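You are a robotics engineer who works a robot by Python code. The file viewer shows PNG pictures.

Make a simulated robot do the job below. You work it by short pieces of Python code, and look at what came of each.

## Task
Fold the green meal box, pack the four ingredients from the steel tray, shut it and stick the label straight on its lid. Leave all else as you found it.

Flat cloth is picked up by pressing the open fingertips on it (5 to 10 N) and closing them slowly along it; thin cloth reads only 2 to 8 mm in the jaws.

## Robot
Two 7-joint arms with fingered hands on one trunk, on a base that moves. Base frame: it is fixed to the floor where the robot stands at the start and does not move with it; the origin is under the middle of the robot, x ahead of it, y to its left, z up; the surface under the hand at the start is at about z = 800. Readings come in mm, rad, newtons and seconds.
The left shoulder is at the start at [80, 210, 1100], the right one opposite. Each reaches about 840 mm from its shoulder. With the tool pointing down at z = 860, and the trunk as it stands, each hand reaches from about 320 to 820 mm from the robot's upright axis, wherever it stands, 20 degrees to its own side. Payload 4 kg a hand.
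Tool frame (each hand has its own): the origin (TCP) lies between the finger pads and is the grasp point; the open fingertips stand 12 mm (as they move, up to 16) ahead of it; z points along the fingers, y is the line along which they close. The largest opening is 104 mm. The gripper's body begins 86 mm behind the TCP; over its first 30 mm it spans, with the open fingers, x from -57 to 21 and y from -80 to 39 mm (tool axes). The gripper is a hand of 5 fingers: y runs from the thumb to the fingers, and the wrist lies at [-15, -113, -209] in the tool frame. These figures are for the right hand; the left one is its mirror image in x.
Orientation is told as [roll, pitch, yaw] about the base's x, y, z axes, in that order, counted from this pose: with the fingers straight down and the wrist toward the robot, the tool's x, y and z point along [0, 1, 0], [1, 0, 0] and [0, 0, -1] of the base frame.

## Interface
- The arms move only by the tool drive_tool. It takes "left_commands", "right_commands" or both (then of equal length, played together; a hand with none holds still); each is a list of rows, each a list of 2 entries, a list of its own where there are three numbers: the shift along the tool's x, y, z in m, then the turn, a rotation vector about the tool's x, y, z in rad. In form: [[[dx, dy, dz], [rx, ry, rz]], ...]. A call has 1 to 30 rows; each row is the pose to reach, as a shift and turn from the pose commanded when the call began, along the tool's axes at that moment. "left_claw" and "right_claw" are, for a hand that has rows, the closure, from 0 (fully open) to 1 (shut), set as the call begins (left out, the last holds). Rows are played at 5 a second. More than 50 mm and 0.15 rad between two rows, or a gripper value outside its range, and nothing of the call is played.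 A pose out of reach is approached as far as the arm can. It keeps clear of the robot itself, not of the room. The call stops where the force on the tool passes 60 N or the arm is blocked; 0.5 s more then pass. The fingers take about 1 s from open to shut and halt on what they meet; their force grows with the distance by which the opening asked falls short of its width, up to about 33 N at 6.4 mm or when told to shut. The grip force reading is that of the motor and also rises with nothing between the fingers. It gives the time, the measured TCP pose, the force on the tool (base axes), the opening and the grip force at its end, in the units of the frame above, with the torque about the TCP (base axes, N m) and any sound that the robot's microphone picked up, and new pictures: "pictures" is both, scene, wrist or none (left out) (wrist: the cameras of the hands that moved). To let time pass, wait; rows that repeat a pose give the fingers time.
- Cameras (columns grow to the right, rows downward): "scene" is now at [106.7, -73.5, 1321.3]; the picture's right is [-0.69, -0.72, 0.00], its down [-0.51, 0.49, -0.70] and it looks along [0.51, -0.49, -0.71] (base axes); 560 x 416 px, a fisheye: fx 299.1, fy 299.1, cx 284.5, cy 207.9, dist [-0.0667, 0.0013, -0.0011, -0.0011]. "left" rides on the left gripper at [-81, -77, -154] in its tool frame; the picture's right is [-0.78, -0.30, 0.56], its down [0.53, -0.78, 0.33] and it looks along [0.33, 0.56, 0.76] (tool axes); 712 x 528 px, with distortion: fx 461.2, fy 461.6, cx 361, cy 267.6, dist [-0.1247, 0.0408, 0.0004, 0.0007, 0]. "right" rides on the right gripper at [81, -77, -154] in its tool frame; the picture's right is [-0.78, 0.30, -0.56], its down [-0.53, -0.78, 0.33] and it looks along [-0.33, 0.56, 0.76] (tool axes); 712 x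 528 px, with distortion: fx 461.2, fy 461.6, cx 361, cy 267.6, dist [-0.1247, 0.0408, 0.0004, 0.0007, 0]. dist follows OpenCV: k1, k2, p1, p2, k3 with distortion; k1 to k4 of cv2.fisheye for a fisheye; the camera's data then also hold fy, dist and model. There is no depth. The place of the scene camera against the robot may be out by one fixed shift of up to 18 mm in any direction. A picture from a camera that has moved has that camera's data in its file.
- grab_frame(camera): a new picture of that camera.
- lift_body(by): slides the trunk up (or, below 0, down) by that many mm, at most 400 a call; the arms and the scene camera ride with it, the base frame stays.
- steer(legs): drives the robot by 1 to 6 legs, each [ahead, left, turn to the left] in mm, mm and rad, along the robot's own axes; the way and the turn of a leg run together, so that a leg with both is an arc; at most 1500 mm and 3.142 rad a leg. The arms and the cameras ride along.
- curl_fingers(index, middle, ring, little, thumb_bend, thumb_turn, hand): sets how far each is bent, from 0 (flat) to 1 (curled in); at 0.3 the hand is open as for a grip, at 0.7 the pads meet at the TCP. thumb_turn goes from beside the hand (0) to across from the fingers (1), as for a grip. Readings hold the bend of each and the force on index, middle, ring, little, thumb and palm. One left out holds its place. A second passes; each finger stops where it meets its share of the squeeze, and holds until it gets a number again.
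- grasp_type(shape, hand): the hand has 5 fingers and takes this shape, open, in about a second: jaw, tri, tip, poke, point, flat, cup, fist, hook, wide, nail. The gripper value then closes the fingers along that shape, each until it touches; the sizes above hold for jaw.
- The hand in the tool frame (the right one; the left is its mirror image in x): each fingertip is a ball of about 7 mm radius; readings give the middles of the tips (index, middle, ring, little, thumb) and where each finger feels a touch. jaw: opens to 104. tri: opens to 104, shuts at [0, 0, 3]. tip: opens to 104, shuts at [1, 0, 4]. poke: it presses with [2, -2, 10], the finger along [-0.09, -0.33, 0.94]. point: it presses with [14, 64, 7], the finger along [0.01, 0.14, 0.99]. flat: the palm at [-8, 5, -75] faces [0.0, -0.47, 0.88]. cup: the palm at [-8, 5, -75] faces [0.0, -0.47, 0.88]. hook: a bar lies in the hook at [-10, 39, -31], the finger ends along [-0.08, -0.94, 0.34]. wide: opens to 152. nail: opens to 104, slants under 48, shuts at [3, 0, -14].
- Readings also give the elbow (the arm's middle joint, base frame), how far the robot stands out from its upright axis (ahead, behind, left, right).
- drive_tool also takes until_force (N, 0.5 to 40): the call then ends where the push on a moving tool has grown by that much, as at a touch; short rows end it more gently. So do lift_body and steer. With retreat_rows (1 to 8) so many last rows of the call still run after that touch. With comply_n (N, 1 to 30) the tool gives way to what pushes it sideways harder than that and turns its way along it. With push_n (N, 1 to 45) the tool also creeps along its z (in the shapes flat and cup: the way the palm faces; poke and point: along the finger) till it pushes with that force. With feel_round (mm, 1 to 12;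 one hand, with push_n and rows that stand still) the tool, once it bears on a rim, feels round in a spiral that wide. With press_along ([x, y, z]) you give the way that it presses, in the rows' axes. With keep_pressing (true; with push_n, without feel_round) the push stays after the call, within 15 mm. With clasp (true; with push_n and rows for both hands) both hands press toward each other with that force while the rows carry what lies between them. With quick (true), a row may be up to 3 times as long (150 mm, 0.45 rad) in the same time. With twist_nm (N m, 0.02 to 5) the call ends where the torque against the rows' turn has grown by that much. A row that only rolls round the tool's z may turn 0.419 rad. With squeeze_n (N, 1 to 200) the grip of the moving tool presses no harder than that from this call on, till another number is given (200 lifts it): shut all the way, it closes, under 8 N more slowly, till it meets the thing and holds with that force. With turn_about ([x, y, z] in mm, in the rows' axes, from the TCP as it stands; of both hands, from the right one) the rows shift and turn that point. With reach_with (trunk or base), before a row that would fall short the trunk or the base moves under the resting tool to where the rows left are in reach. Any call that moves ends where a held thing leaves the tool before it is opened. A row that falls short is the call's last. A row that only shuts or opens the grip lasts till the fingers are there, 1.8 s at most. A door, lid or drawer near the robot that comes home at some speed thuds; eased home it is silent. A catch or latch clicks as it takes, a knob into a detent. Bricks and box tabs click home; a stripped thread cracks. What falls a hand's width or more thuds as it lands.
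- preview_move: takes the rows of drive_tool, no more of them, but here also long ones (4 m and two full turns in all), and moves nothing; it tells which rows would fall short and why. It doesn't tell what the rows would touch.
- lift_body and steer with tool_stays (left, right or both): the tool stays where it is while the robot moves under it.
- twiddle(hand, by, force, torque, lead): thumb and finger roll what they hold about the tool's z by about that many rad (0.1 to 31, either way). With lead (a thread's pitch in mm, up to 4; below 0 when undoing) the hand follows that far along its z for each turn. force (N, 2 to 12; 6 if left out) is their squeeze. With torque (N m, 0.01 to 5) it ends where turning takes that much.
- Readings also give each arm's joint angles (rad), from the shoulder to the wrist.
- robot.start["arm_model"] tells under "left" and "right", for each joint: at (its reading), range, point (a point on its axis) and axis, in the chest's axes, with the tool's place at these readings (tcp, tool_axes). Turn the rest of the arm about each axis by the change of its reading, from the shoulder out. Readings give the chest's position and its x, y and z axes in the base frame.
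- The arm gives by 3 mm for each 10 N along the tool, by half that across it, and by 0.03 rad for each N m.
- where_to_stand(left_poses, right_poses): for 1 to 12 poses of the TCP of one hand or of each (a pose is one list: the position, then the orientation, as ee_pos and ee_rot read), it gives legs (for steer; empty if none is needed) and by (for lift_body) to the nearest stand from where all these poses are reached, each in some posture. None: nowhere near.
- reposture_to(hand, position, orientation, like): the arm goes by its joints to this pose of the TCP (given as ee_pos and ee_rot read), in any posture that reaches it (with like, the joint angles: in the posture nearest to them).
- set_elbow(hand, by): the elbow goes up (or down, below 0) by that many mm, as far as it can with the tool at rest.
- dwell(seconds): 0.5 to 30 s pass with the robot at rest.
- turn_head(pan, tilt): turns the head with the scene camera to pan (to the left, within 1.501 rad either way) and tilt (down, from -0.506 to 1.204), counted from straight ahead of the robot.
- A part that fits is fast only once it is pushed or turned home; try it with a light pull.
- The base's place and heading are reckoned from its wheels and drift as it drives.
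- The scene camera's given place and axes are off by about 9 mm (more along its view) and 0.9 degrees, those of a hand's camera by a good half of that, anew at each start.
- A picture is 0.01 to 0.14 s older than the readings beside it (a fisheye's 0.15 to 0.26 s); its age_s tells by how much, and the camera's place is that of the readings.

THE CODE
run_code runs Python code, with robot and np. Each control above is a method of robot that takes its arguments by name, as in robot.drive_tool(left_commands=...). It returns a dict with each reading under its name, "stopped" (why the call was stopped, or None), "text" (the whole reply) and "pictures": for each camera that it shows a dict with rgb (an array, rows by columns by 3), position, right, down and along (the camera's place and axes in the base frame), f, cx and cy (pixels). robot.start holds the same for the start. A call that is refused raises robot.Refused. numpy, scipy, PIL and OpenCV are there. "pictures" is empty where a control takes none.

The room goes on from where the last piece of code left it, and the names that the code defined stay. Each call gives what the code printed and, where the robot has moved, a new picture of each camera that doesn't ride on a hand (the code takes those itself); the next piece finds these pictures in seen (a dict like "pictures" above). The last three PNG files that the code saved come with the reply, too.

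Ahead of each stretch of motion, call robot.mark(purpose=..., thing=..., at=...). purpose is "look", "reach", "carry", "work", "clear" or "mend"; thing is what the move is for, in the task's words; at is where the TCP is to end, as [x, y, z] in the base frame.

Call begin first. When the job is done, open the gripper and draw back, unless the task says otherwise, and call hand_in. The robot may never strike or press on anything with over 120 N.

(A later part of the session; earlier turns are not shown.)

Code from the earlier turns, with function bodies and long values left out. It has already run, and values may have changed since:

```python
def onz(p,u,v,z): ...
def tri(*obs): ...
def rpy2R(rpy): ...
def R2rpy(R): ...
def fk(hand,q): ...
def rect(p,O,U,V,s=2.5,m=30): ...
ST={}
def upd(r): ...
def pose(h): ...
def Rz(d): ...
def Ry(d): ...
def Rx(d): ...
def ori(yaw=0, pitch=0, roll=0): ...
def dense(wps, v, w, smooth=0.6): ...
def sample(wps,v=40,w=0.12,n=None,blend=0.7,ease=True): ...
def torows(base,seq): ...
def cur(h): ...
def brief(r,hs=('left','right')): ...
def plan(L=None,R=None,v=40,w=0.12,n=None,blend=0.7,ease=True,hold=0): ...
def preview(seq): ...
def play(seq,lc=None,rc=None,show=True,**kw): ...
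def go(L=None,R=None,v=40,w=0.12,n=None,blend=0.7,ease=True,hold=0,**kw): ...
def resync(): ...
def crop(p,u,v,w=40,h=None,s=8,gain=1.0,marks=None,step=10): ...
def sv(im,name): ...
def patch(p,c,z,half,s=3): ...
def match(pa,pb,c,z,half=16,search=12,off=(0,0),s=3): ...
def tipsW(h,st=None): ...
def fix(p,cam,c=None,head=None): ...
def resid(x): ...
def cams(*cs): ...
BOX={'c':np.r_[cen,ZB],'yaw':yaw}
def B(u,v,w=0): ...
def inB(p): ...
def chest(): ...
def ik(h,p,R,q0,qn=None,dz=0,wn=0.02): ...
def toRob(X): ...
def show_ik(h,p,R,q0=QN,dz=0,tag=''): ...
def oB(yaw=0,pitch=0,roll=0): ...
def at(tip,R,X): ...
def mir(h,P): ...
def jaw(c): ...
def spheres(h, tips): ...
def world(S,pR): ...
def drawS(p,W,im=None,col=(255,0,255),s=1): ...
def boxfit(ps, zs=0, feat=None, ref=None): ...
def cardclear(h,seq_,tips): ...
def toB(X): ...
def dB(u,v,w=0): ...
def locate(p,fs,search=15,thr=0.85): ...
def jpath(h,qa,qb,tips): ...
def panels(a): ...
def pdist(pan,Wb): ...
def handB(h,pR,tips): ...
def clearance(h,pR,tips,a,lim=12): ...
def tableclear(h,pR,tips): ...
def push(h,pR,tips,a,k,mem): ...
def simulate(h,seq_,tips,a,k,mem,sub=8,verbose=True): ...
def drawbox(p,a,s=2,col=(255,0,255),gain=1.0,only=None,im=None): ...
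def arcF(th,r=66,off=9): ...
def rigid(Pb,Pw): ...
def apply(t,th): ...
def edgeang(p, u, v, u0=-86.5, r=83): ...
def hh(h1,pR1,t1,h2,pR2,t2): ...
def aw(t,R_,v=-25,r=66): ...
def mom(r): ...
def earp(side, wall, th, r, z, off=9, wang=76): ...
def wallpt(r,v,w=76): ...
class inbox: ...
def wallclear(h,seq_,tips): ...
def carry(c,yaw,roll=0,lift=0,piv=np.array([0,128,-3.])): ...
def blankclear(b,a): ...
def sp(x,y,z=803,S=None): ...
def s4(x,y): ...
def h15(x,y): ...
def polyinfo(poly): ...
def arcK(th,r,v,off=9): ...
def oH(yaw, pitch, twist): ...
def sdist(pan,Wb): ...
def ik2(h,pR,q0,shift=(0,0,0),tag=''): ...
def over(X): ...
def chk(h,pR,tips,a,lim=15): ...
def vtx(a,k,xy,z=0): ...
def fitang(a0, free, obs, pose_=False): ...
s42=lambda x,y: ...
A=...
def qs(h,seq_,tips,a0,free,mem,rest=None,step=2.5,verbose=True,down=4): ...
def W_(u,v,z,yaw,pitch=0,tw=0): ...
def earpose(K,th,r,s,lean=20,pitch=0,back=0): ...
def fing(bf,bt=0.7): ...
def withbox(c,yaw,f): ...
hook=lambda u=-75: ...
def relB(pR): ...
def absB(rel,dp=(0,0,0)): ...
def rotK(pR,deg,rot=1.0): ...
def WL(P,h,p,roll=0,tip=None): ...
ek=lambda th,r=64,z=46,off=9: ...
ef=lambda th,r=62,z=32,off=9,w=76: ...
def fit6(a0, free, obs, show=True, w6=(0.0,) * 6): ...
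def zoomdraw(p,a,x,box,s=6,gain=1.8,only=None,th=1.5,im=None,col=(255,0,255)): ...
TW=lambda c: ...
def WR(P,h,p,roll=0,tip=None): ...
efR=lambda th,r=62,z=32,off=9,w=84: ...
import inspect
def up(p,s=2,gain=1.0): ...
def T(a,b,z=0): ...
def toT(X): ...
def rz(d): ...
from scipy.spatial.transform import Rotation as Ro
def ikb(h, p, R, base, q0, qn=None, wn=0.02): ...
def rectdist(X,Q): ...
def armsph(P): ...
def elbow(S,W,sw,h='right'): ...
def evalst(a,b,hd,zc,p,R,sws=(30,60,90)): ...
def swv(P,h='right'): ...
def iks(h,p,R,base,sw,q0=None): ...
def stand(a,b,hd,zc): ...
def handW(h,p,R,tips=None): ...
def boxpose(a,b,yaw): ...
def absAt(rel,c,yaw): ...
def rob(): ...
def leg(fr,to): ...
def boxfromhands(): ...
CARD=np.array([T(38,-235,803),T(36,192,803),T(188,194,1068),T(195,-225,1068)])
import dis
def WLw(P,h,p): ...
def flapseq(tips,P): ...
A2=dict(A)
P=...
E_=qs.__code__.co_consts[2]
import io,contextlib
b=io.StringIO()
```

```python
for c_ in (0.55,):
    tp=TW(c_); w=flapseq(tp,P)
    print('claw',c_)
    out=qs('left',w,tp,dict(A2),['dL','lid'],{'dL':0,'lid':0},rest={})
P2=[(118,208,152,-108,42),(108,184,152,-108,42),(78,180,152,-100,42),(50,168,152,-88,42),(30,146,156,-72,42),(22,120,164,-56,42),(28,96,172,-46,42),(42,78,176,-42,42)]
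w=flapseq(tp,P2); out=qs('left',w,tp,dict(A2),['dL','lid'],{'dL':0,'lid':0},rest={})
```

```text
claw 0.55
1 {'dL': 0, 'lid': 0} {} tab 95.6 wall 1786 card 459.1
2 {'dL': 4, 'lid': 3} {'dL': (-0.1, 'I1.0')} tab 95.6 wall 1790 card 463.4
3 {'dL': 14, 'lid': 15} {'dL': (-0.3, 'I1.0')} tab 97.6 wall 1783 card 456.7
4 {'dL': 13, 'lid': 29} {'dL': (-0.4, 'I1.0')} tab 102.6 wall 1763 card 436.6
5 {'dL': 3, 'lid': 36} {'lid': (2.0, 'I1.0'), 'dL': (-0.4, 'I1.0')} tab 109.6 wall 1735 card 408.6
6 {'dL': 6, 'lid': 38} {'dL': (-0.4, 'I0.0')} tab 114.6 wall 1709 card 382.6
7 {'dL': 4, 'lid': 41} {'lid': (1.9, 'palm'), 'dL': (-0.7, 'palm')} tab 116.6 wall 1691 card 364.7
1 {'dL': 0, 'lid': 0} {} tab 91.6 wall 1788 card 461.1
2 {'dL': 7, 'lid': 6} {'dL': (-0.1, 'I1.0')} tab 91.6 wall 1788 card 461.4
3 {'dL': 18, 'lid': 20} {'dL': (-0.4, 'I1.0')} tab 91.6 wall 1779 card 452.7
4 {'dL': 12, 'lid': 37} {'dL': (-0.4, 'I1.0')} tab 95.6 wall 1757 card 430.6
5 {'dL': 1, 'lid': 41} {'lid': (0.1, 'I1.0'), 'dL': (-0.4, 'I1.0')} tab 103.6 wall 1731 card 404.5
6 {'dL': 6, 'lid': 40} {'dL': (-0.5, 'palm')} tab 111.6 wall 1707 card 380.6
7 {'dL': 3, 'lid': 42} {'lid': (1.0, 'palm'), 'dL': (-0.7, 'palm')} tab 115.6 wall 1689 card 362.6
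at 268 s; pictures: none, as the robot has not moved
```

```python
def base_now():
    c=ST['chest position']; ax=np.array(ST['chest axes']); return (c[0],c[1],np.degrees(np.arctan2(ax[0][1],ax[0][0])),c[2])
def RB(): return rz(BOX['yaw'])
def toW(P,Rb): return (B(*P),RB()@Rb)
def flap_pose(d,lead,s=112,rho=42,lam=48,back=0,a0=None,off=0):
    a=dict(A if a0 is None else a0); a['dL']=d
    (Rp,o),_=panels(a)['dL']; P=o+Rp@np.array([s,rho,off])
    a['dL']=d+lead; (Rq,_),_=panels(a)['dL']
    y=-Rq[:,2]; z=-(np.cos(np.radians(lam))*Rq[:,0]+np.sin(np.radians(lam))*Rq[:,1]); x=np.cross(y,z)
    Rb=np.c_[x,y,z]; return toW(P-back*z,Rb)
def tuck_pose(f,lead,s=45,v=45,back=0,a0=None,off=0):
    a=dict(A if a0 is None else a0); a['tuck']=f
    (Rp,o),_=panels(a)['tuck']; P=o+Rp@np.array([s,v,off])
    a['tuck']=f+lead; (Rq,_),_=panels(a)['tuck']
    y=-Rq[:,2]; z=-Rq[:,0]; x=np.cross(y,z)
    return toW(P-back*z,np.c_[x,y,z])
def armrun(h,poses,q=None,base=None,show=True,wn=0.02):
    q=np.array(ST[h+'_joint angles'] if q is None else q); base=base or base_now(); o=[]
    for i,(p,R) in enumerate(poses):
        q,e1,e2,P=ikb(h,p,R,base,q,wn=wn); X,r=armsph(P); o.append((q,P))
        if show: print(i,q.round(2),round(e1,1),round(e2,1),'sw',round(swv(P,h)),'elbow T',toT(P[3]).round(0),'wrist T',toT(P[5]).round(0),'card',round((rectdist(X,CARD)-r).min()))
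    return o
fl=[flap_pose(0,8,back=62),flap_pose(0,10),flap_pose(12,20),flap_pose(40,12),flap_pose(70,0),flap_pose(100,-12),flap_pose(128,-22)]
tk=[tuck_pose(0,15,back=55),tuck_pose(0,12),tuck_pose(12,20),tuck_pose(40,14),tuck_pose(70,0),tuck_pose(95,-10),tuck_pose(116,-18)]
for p,R in fl+tk: print(toB(p).round(0),(RB().T@R)[:,2].round(2),(RB().T@R)[:,1].round(2))
mid=(B(-2,134,110),oB(-75,8))
o=armrun('left',[mid]+fl+tk)
```

```text
[104. 205. 234.] [ 0.03 -0.74 -0.68] [ 0.98  0.14 -0.11]
[106. 159. 193.] [ 0.05 -0.73 -0.68] [ 0.98  0.17 -0.11]
[ 97. 158. 194.] [ 0.32 -0.63 -0.71] [ 0.84  0.53 -0.1 ]
[ 79. 149. 196.] [ 0.51 -0.46 -0.73] [ 0.61  0.79 -0.07]
[ 66. 131. 197.] [ 0.62 -0.25 -0.74] [ 0.34  0.94 -0.04]
[ 65. 110. 197.] [ 0.66 -0.03 -0.75] [ 0.03  1.   -0.  ]
[ 73.  91. 196.] [ 0.63  0.2  -0.75] [-0.27  0.96  0.03]
[109.  45. 348.] [ 0.15  0.   -0.99] [ 0.99 -0.    0.15]
[117.  45. 293.] [ 0.1  0.  -1. ] [1.  0.  0.1]
[108.  45. 293.] [ 0.43  0.   -0.9 ] [ 0.9  -0.    0.43]
[ 87.  45. 286.] [ 0.74 -0.   -0.68] [ 0.68 -0.    0.74]
[ 72.  45. 269.] [ 0.89 -0.   -0.45] [ 0.45 -0.    0.89]
[ 67.  45. 250.] [ 0.98  0.   -0.2 ] [0.2  0.   0.98]
[ 70.  45. 234.] [ 1.   -0.    0.03] [-0.03  0.    1.  ]
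0 [-0.08  0.25  0.17  1.76  0.75 -1.77 -1.15] 0.0 0.0 sw -3 elbow T [-186.  737.  960.] wrist T [  76.  766. 1104.] card 537
1 [-0.12  0.52  0.53  1.78  0.54 -1.72  0.28] 0.0 0.0 sw -15 elbow T [-108.  719.  987.] wrist T [  84.  844. 1181.] card 515
2 [-0.26  0.37  0.5   1.79  0.51 -1.49  0.37] 0.0 0.0 sw -11 elbow T [-153.  712.  970.] wrist T [  81.  794. 1139.] card 521
3 [-0.44  0.2   0.43  2.    0.12 -1.3   0.88] 0.0 0.0 sw -5 elbow T [-206.  720.  958.] wrist T [  29.  730. 1145.] card 518
4 [-0.64  0.14  0.29  2.06 -0.42 -1.38  1.44] 0.0 0.0 sw -3 elbow T [-223.  726.  956.] wrist T [  -5.  653. 1149.] card 458
5 [-0.8   0.25  0.18  1.94 -0.82 -1.63  1.82] 0.0 0.0 sw -3 elbow T [-204.  703.  960.] wrist T [ -11.  572. 1150.] card 390
6 [-0.89  0.44  0.14  1.67 -1.06 -1.87  2.09] 0.0 0.0 sw -3 elbow T [-172.  658.  976.] wrist T [  12.  493. 1147.] card 311
7 [-1.02  0.68  0.34  1.3  -1.27 -1.98  2.33] 0.0 0.0 sw -12 elbow T [-154.  592. 1012.] wrist T [  62.  428. 1142.] card 231
8 [-0.59  0.96  0.03  1.67 -0.44 -1.89  0.26] 0.0 0.0 sw -2 elbow T [ -44.  614. 1069.] wrist T [  67.  551. 1341.] card 400
9 [-0.58  0.85  0.06  1.64 -0.4  -1.79  0.3 ] 0.0 0.0 sw -3 elbow T [ -63.  627. 1043.] wrist T [  85.  551. 1294.] card 386
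10 [-0.61  0.57 -0.04  1.88 -0.56 -1.49  0.42] 0.0 0.0 sw 1 elbow T [-121.  662.  993.] wrist T [  16.  551. 1236.] card 386
11 [-0.65  0.21 -0.14  1.97 -0.96 -1.04  0.76] 0.0 0.0 sw 2 elbow T [-204.  721.  959.] wrist T [ -42.  551. 1147.] card 385
12 [-0.68  0.   -0.16  1.87 -1.54 -0.82  1.33] 0.0 0.0 sw 0 elbow T [-253.  759.  956.] wrist T [ -65.  551. 1064.] card 372
13 [-0.7  -0.05 -0.12  1.64 -2.14 -0.9   1.93] 0.0 0.0 sw 0 elbow T [-265.  769.  957.] wrist T [-59. 551. 983.] card 351
14 [-0.66  0.01 -0.1   1.36 -2.5  -1.12  2.29] 0.0 0.0 sw 0 elbow T [-251.  756.  956.] wrist T [-35. 551. 918.] card 330
at 268 s; pictures: none, as the robot has not moved
```

```python
def cl(h,pR,tips,a,lim=14,skip=()):
    d=clearance(h,pR,tips,a,lim); return {k_:v for k_,v in d.items() if k_ not in skip}
tpo=TW(0.62); print(tpo)
p0=pose('left')
wps=[(p0[0]+[0,0,4],p0[1]),(B(-3,130,70),oB(-90,4)),(B(0,150,135),oB(-70,14)),(B(45,215,215),RB()@Ro.from_matrix([ (RB().T@oB(-70,14)), RB().T@fl[0][1]]).mean([0.3,0.7]).as_matrix()),flap_pose(0,4,back=72),flap_pose(0,8)]
sq=plan(L=wps,v=42,w=0.14)
print(len(sq['left']))
for i,pR in enumerate(sq['left']):
    print(i,toB(pR[0]).round(0),cl('left',pR,tpo,A,22))
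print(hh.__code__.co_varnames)
```

```text
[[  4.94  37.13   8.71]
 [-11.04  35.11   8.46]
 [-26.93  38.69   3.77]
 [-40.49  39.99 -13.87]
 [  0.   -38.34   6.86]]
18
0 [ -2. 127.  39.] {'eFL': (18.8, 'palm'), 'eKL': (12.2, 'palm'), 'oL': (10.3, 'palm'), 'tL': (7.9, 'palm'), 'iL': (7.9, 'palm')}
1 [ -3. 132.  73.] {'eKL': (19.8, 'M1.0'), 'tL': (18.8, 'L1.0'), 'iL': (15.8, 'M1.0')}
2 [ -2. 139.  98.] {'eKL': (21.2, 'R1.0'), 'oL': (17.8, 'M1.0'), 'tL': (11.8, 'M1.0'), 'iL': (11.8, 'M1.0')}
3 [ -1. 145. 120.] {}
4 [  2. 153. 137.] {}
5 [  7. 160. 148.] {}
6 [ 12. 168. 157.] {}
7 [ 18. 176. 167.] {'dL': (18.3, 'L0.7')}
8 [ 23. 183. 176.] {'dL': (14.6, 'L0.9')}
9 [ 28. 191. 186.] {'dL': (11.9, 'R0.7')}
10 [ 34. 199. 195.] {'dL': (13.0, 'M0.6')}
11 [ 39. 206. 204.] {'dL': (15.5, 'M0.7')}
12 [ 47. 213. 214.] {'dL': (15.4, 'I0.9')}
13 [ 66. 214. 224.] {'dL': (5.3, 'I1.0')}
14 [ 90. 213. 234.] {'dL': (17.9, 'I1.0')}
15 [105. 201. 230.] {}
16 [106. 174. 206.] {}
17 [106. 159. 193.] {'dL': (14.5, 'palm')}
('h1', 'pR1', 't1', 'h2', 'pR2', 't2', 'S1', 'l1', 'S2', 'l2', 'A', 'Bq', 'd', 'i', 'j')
at 268 s; pictures: none, as the robot has not moved
```

```python
Rm=RB()@Ro.from_matrix([ (RB().T@oB(-70,14)), RB().T@fl[0][1]]).mean([0.25,0.75]).as_matrix()
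wps=[(p0[0]+[0,0,4],p0[1]),(B(-3,130,72),oB(-90,4)),(B(-3,155,142),oB(-70,14)),(B(48,228,232),Rm),flap_pose(0,4,back=84),flap_pose(0,6,back=45)]
sq=plan(L=wps,v=44,w=0.14)
print(len(sq['left']),min(min([v[0] for v in cl('left',pR,tpo,A,40).values()]+[40]) for pR in sq['left'][3:]))
robot.mark(purpose='reach',thing="lid's left flap",at=flap_pose(0,8)[0].round(0).tolist())
r=play(sq,lc=0.62)
S_,L_=cams('scene','left')
sv(drawbox(S_,A,2),'a.png'); sv(drawbox(L_,A,2),'b.png')
print(ST['left_fingertips'],ST['left_joint angles'])
```

```text
17 16.9
t 272.1 stopped None
  left p [ 810.3  615.6 1024.4] rpy° [-47.7   6.5  -7.5] F [0.0, 0.4, -0.7] T [0.01, 0.01, 0.01] open 58.5 ff [0.0, 0.0, 0.0, 0.0, 0.0, 0.1] elb [501.5, 734.7, 978.6]
  | right_touch: [[6.8, 12.0, 3.6], [-11.0, 11.7, 3.6], [-27.5, 11.2, 0.3], [-42.6, 9.7, -12.0], [1.1, 1.7, 0.6]]
  | left joints allow a turn about the tool's z of: [2.967, -0.698]
[[-5.7, 36.2, 3.9], [11.5, 36.0, 4.2], [26.2, 37.1, 0.9], [41.2, 39.0, -11.7], [0.0, -37.4, 3.3]] [-0.072, 0.476, 0.443, 1.759, 0.6, -1.677, 0.293]
at 272 s; pictures: scene, a.png, b.png
```

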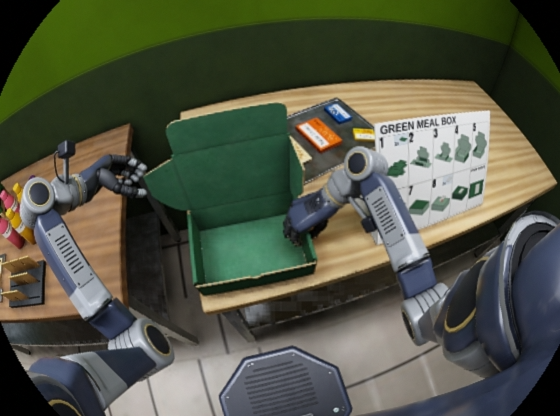

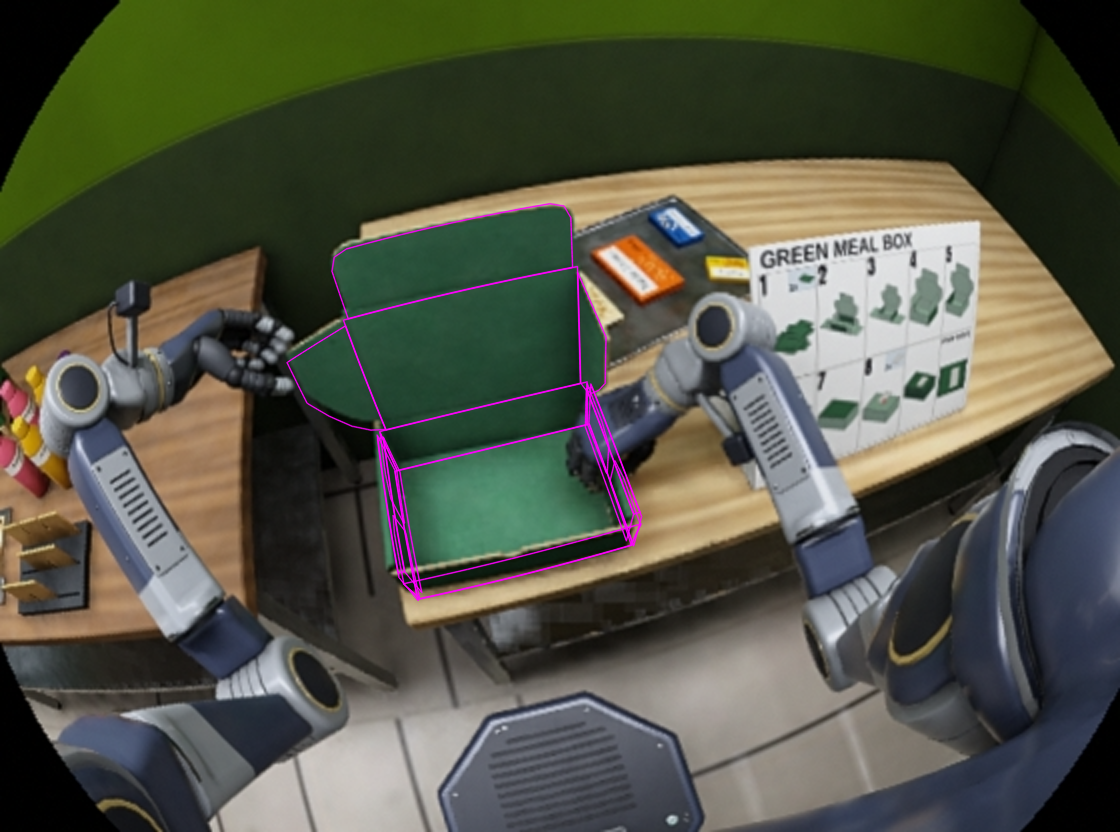

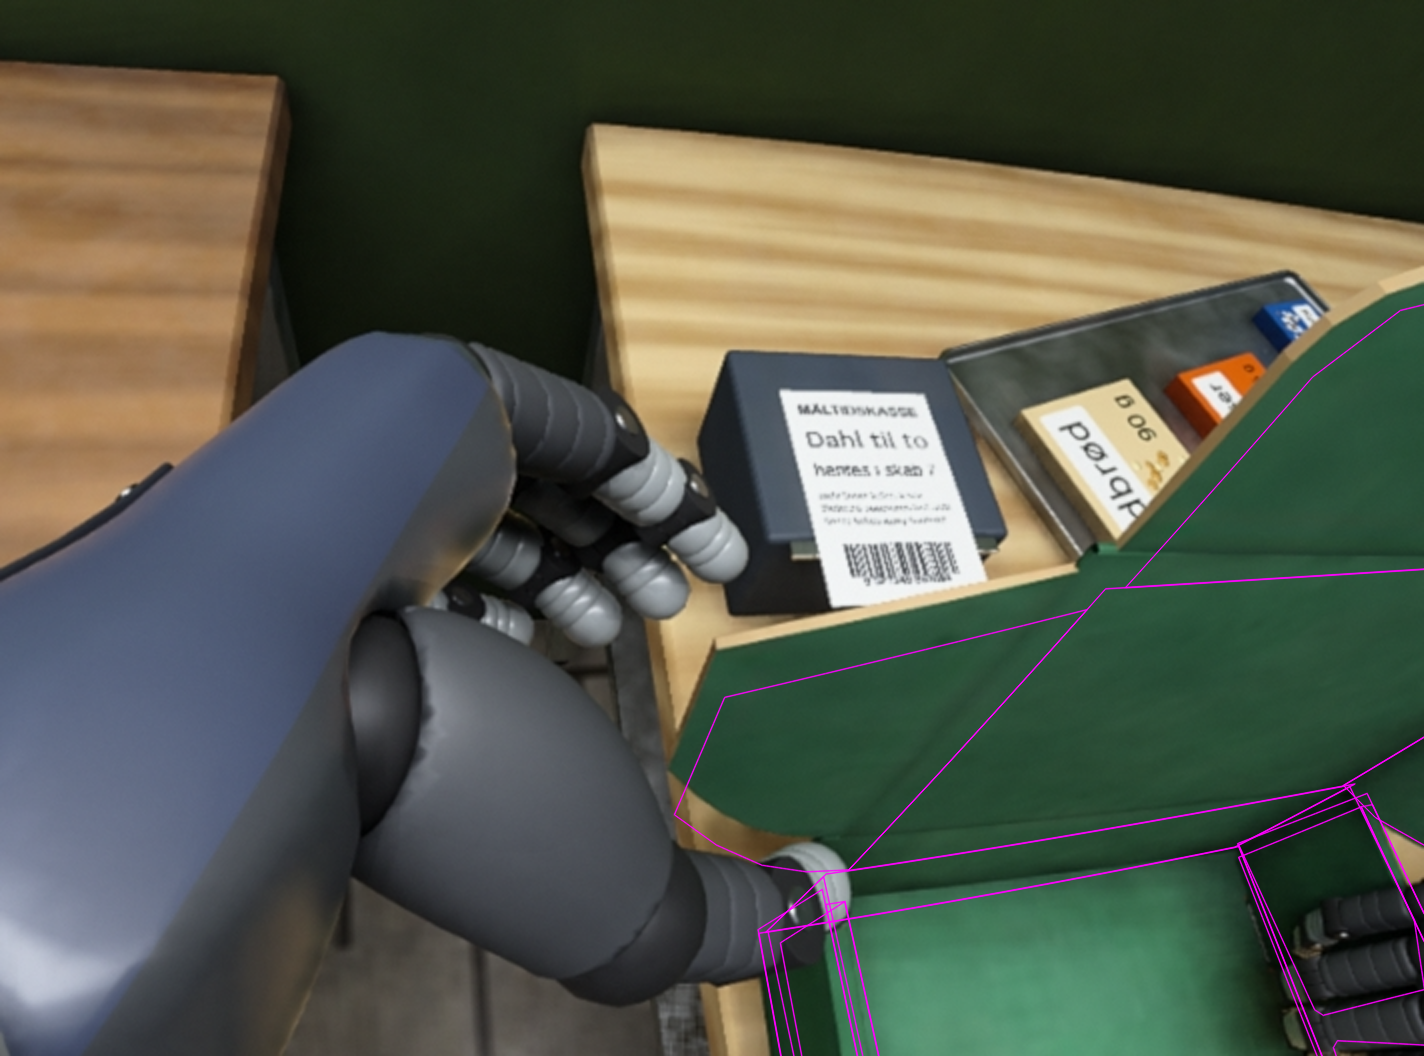

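```python
SC,LC=S_,L_
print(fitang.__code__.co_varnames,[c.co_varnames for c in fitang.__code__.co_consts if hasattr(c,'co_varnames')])
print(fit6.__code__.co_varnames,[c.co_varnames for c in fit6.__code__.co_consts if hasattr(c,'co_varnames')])
print(vtx(A,'dL',(136,73)),B(0,0,0))
R_,=cams('right')
sv(crop(S_,255,250,75,55,s=8,gain=1.6),'a.png'); sv(drawbox(R_,A,2,gain=1.5),'b.png')
print(toB(pose('right')[0]),ST['right_ee_rot'],ST['right_force'],ST['right_fingertips'])
```

```text
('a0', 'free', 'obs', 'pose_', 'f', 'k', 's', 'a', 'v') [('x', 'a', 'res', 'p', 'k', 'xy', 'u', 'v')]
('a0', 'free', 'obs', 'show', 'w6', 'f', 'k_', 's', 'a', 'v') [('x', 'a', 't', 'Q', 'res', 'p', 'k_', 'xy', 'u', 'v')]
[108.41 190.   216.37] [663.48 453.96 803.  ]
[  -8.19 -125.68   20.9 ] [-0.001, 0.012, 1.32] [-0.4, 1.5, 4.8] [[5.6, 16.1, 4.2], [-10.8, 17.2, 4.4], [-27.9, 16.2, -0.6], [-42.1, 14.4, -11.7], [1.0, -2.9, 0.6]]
at 272 s; pictures: a.png, b.png
```

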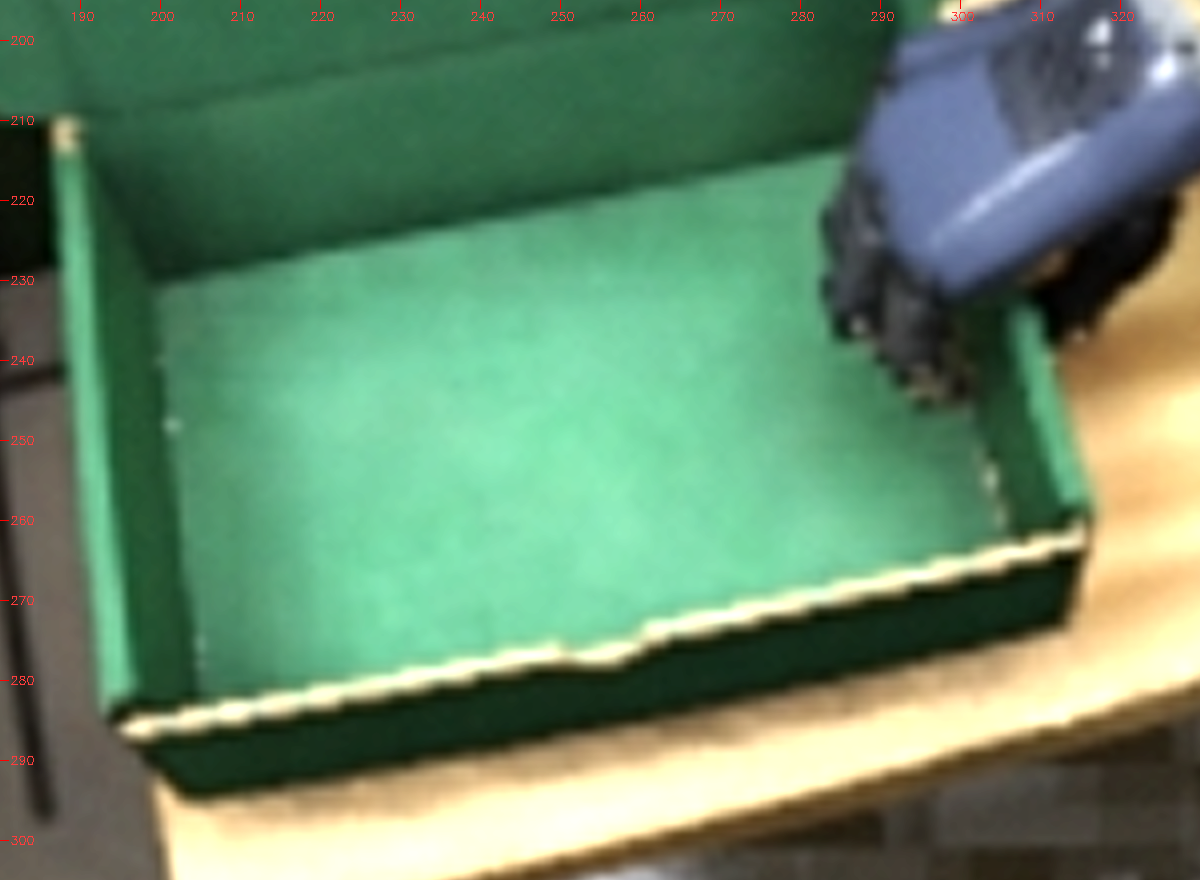

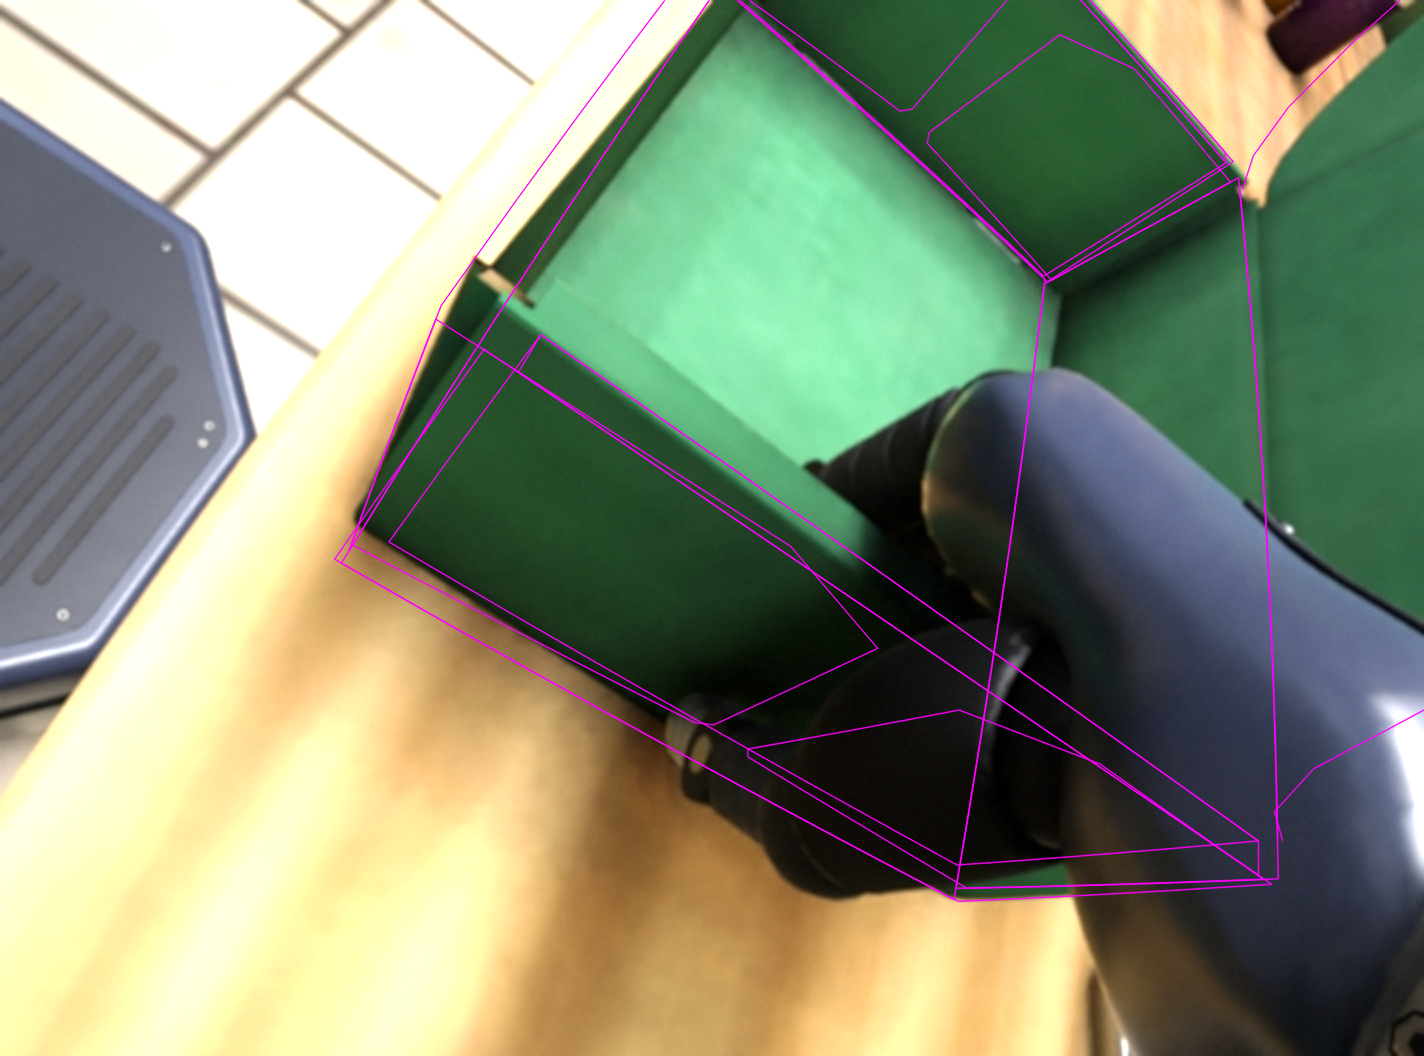

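```python
print(panels(A)['F'][1],panels(A)['base'][1],panels(A)['K'][1])
obs=[(L_,'dL',(136,73),716/2,642/2),(L_,'dL',(161,0),1078/2,566/2),(L_,'dL',(73,73),672/2,772/2),
     (S_,'base',(-86.5,128),203.5,294.5),(S_,'base',(-86.5,-128),313.5,273),(S_,'F',(-83,125),195,286.5),(S_,'F',(-83,-125),315.5,262),
     (S_,'lid',(168.5,-117),577/2,268/2),(R_,'base',(-86.5,-128),354/2,518/2),(R_,'base',(85,119.5),1062/2,293/2),(R_,'lid',(0,117),1258/2,203/2)]
a=fitang(A,['F','K','lid'],obs,pose_=True); print(a)
print(toT(BOX['c']),BOX['yaw']+13.6)
```

```text
[(0, -125), (0, 125), (-83, 125), (-83, -125)] [(-86.5, -128), (86.5, -128), (86.5, 128), (-86.5, 128)] [(0, -125), (0, 125), (83, 125), (83, -125)]
{'F': 86.0, 'K': 87.4, 'lid': -4.4} [ 5.27  3.7  -2.94] res [ 1.  -0.4 -1.2  2.9 -1.5 -1.3  0.3  1.1 -0.9  0.8  0.7 -0.4 -0.1  0.3  0.6 -0.2  0.1  0.3 -2.8  5.6 -3.5 -0.1]
{'F': 86.0, 'eFR': 90, 'dR': 86, 'K': 87.4, 'lid': -4.4, 'eKR': 90, 'eKL': 90, 'eFL': 90, 'oL': 90, 'tL': 90, 'iL': 90, 'oR': 90, 'tR': 90, 'iR': 90, 'dL': 0, 'tuck': 0}
[105.68 496.43 803.  ] -2.7393367453530377
at 272 s; pictures: none, as the robot has not moved
```

```python
A.update({k_:float(v) for k_,v in a.items()})
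r=go(L=[flap_pose(0,8)],v=22,show=False)
r=robot.drive_tool(left_commands=[[[0,0,0],[0,0,0]]],left_claw=1.0,squeeze_n=200); upd(r); brief(r)
print(r['left_fingertips'])
S_,L_=cams('scene','left')
sv(drawbox(S_,A,2),'a.png'); sv(drawbox(L_,A,2),'b.png')
```

```text
t 276.0 stopped None
  left p [811.3 582.4 994.6] rpy° [-46.7   6.8  -8.6] F [-0.1, -0.4, -0.2] T [0.02, -0.1, -0.06] open 0.0 ff [12.9, 5.5, 4.1, 0.8, 22.2, 0.0] elb [488.5, 729.8, 972.0]
  right p [626.2 333.3 823.9] rpy° [ 0.   0.7 75.7] F [0.5, 1.6, 4.7] T [0.01, -0.02, 0.14] open 10.8 ff [4.6, 2.6, 1.0, 1.4, 8.4, 0.0] elb [321.6, 272.8, 969.7]
  | left_mean force: [-0.03, 0.16, 0.15]
  | left_touch: [[-6.1, -0.9, 3.6], [11.9, -1.7, 2.8], [27.8, 0.5, 1.7], [38.3, -0.6, -8.6], [-0.5, -3.8, 2.1]]
  | right_mean force: [0.28, 1.16, 4.6]
  | right_touch: [[5.7, 12.9, 3.5], [-10.6, 11.3, 4.1], [-28.2, 11.5, -0.3], [-44.6, 10.3, -12.5], [0.8, 2.2, 0.5]]
  | left joints allow a turn about the tool's z of: [2.443, -1.047]
[[-6.0, 3.5, 3.9], [11.8, 4.6, 2.8], [28.0, 4.5, 1.5], [43.5, 2.4, -12.0], [0.5, -8.8, 3.6]]
at 276 s; pictures: scene, a.png, b.png
```

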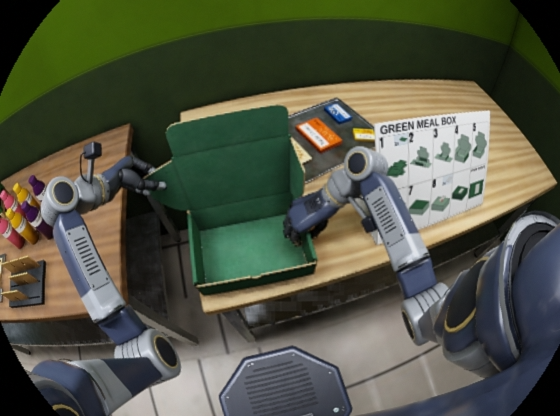

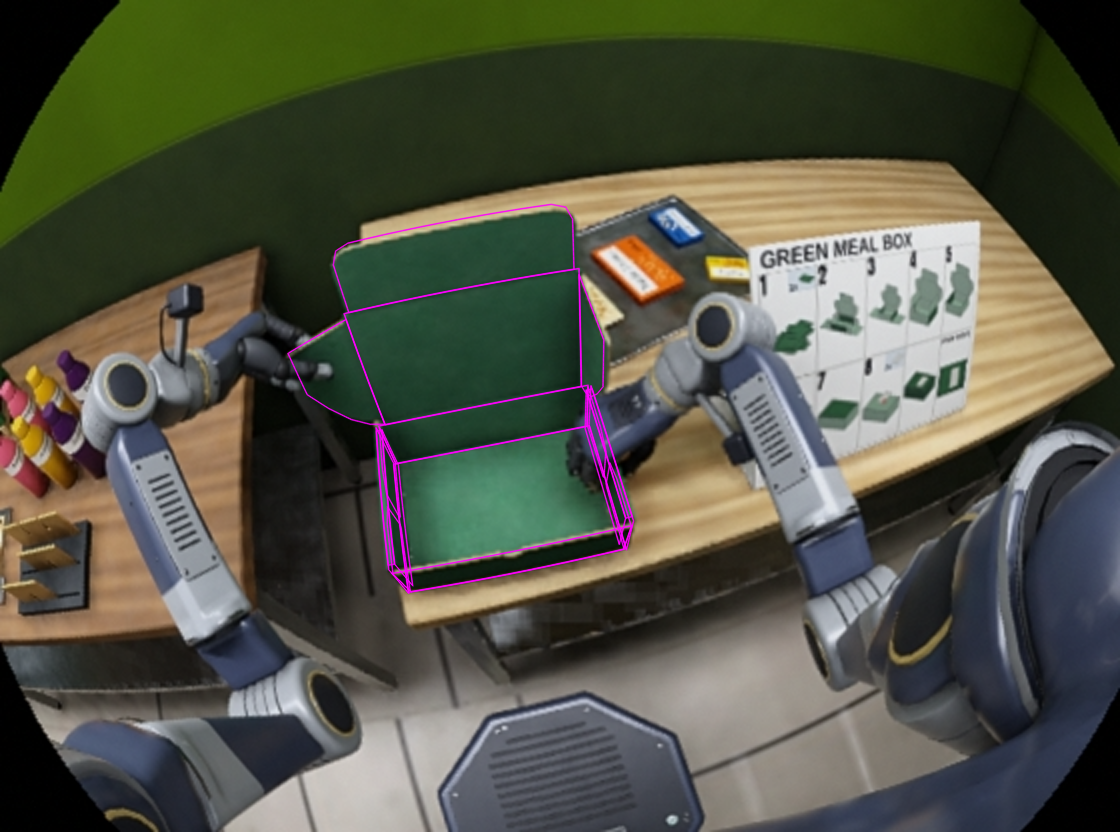

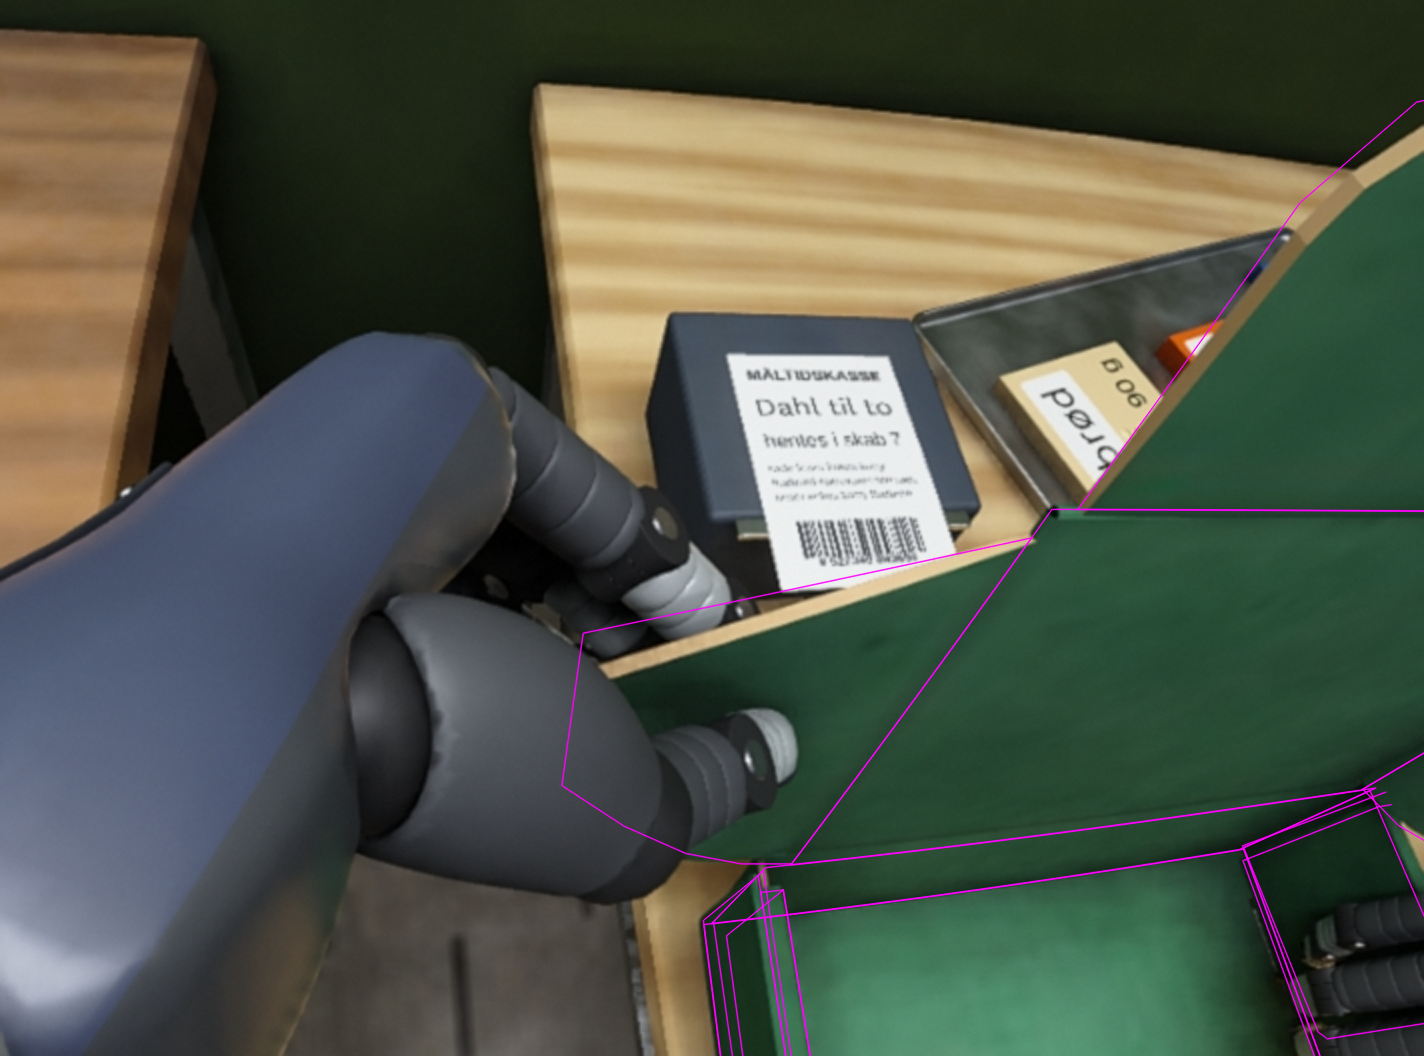

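```python
ds=[6,14,25,38,52,66,80,93,106,118,128]
ld=np.interp(ds,[0,14,40,70,100,128],[8,16,10,0,-10,-20])
wps=[flap_pose(d,l) for d,l in zip(ds,ld)]
tp1=jaw(1.0)
for d,w in list(zip(ds,wps))[4:]:
    a=dict(A); a['dL']=d; print(d,cl('left',w,tp1,a,25,skip=('dL',)),hh('left',w,tp1,'right',pose('right'),tp1))
sq=plan(L=wps,v=30,w=0.14); print(len(sq['left'])); preview(sq)
```

```text
52 {} (251.7, 'T0.8', 'palm')
66 {} (241.3, 'T0.7', 'palm')
80 {} (230.1, 'T0.7', 'palm')
93 {} (197.9, 'wrist', 'wrist')
106 {} (162.8, 'wrist', 'wrist')
118 {'lid': (23.1, 'I1.0')} (132.3, 'wrist', 'wrist')
128 {'lid': (19.5, 'T1.0')} (109.2, 'wrist', 'wrist')
14
every row is in reach
left fingertips at the last pose, as now bent (base frame): [[768.0, 528.0, 1000.0], [753.0, 529.0, 989.0], [740.0, 530.0, 980.0], [720.0, 527.0, 980.0], [763.0, 516.0, 997.0]]
at 276 s; pictures: scene
```

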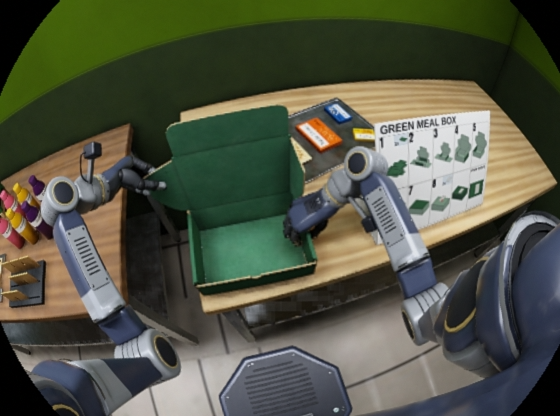

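```python
robot.mark(purpose='work',thing="lid's left flap",at=wps[-1][0].round(0).tolist())
r=play(sq)
S_,L_,R_=cams('scene','left','right')
a=dict(A); a['dL']=128
sv(drawbox(S_,a,2),'a.png'); sv(drawbox(L_,a,2,gain=1.3),'b.png'); sv(drawbox(R_,a,2,gain=1.3),'c.png')
print(ST['left_fingertips'],ST['left_joint angles'])
```

```text
t 279.3 stopped None
  left p [ 761.4  525.6 1000.4] rpy° [-42.3  -2.3  91.9] F [1.7, 3.5, 2.3] T [0.14, -0.09, 0.06] open 0.0 ff [22.3, 5.7, 3.1, 0.0, 27.4, 0.1] elb [456.1, 620.0, 1005.8]
  | left_touch: [[-7.2, 0.6, 4.9], [10.0, -2.0, 4.1], [26.0, -2.5, 0.1], -, [-2.2, -2.8, 2.4]]
  | right_touch: [[5.6, 11.9, 5.2], [-10.9, 11.8, 3.5], [-27.3, 9.5, -0.3], [-42.7, 7.7, -11.8], [0.5, 1.3, 1.2]]
  | left joints allow a turn about the tool's z of: [4.189, -1.047]
[[-6.2, 4.4, 3.7], [10.8, 3.8, 4.8], [27.5, 1.9, -0.8], [41.4, 0.1, -12.2], [-1.9, -8.5, 2.2]] [-0.93, 0.661, 0.206, 1.319, -1.204, -2.009, 2.328]
at 279 s; pictures: scene, a.png, b.png, c.png
```

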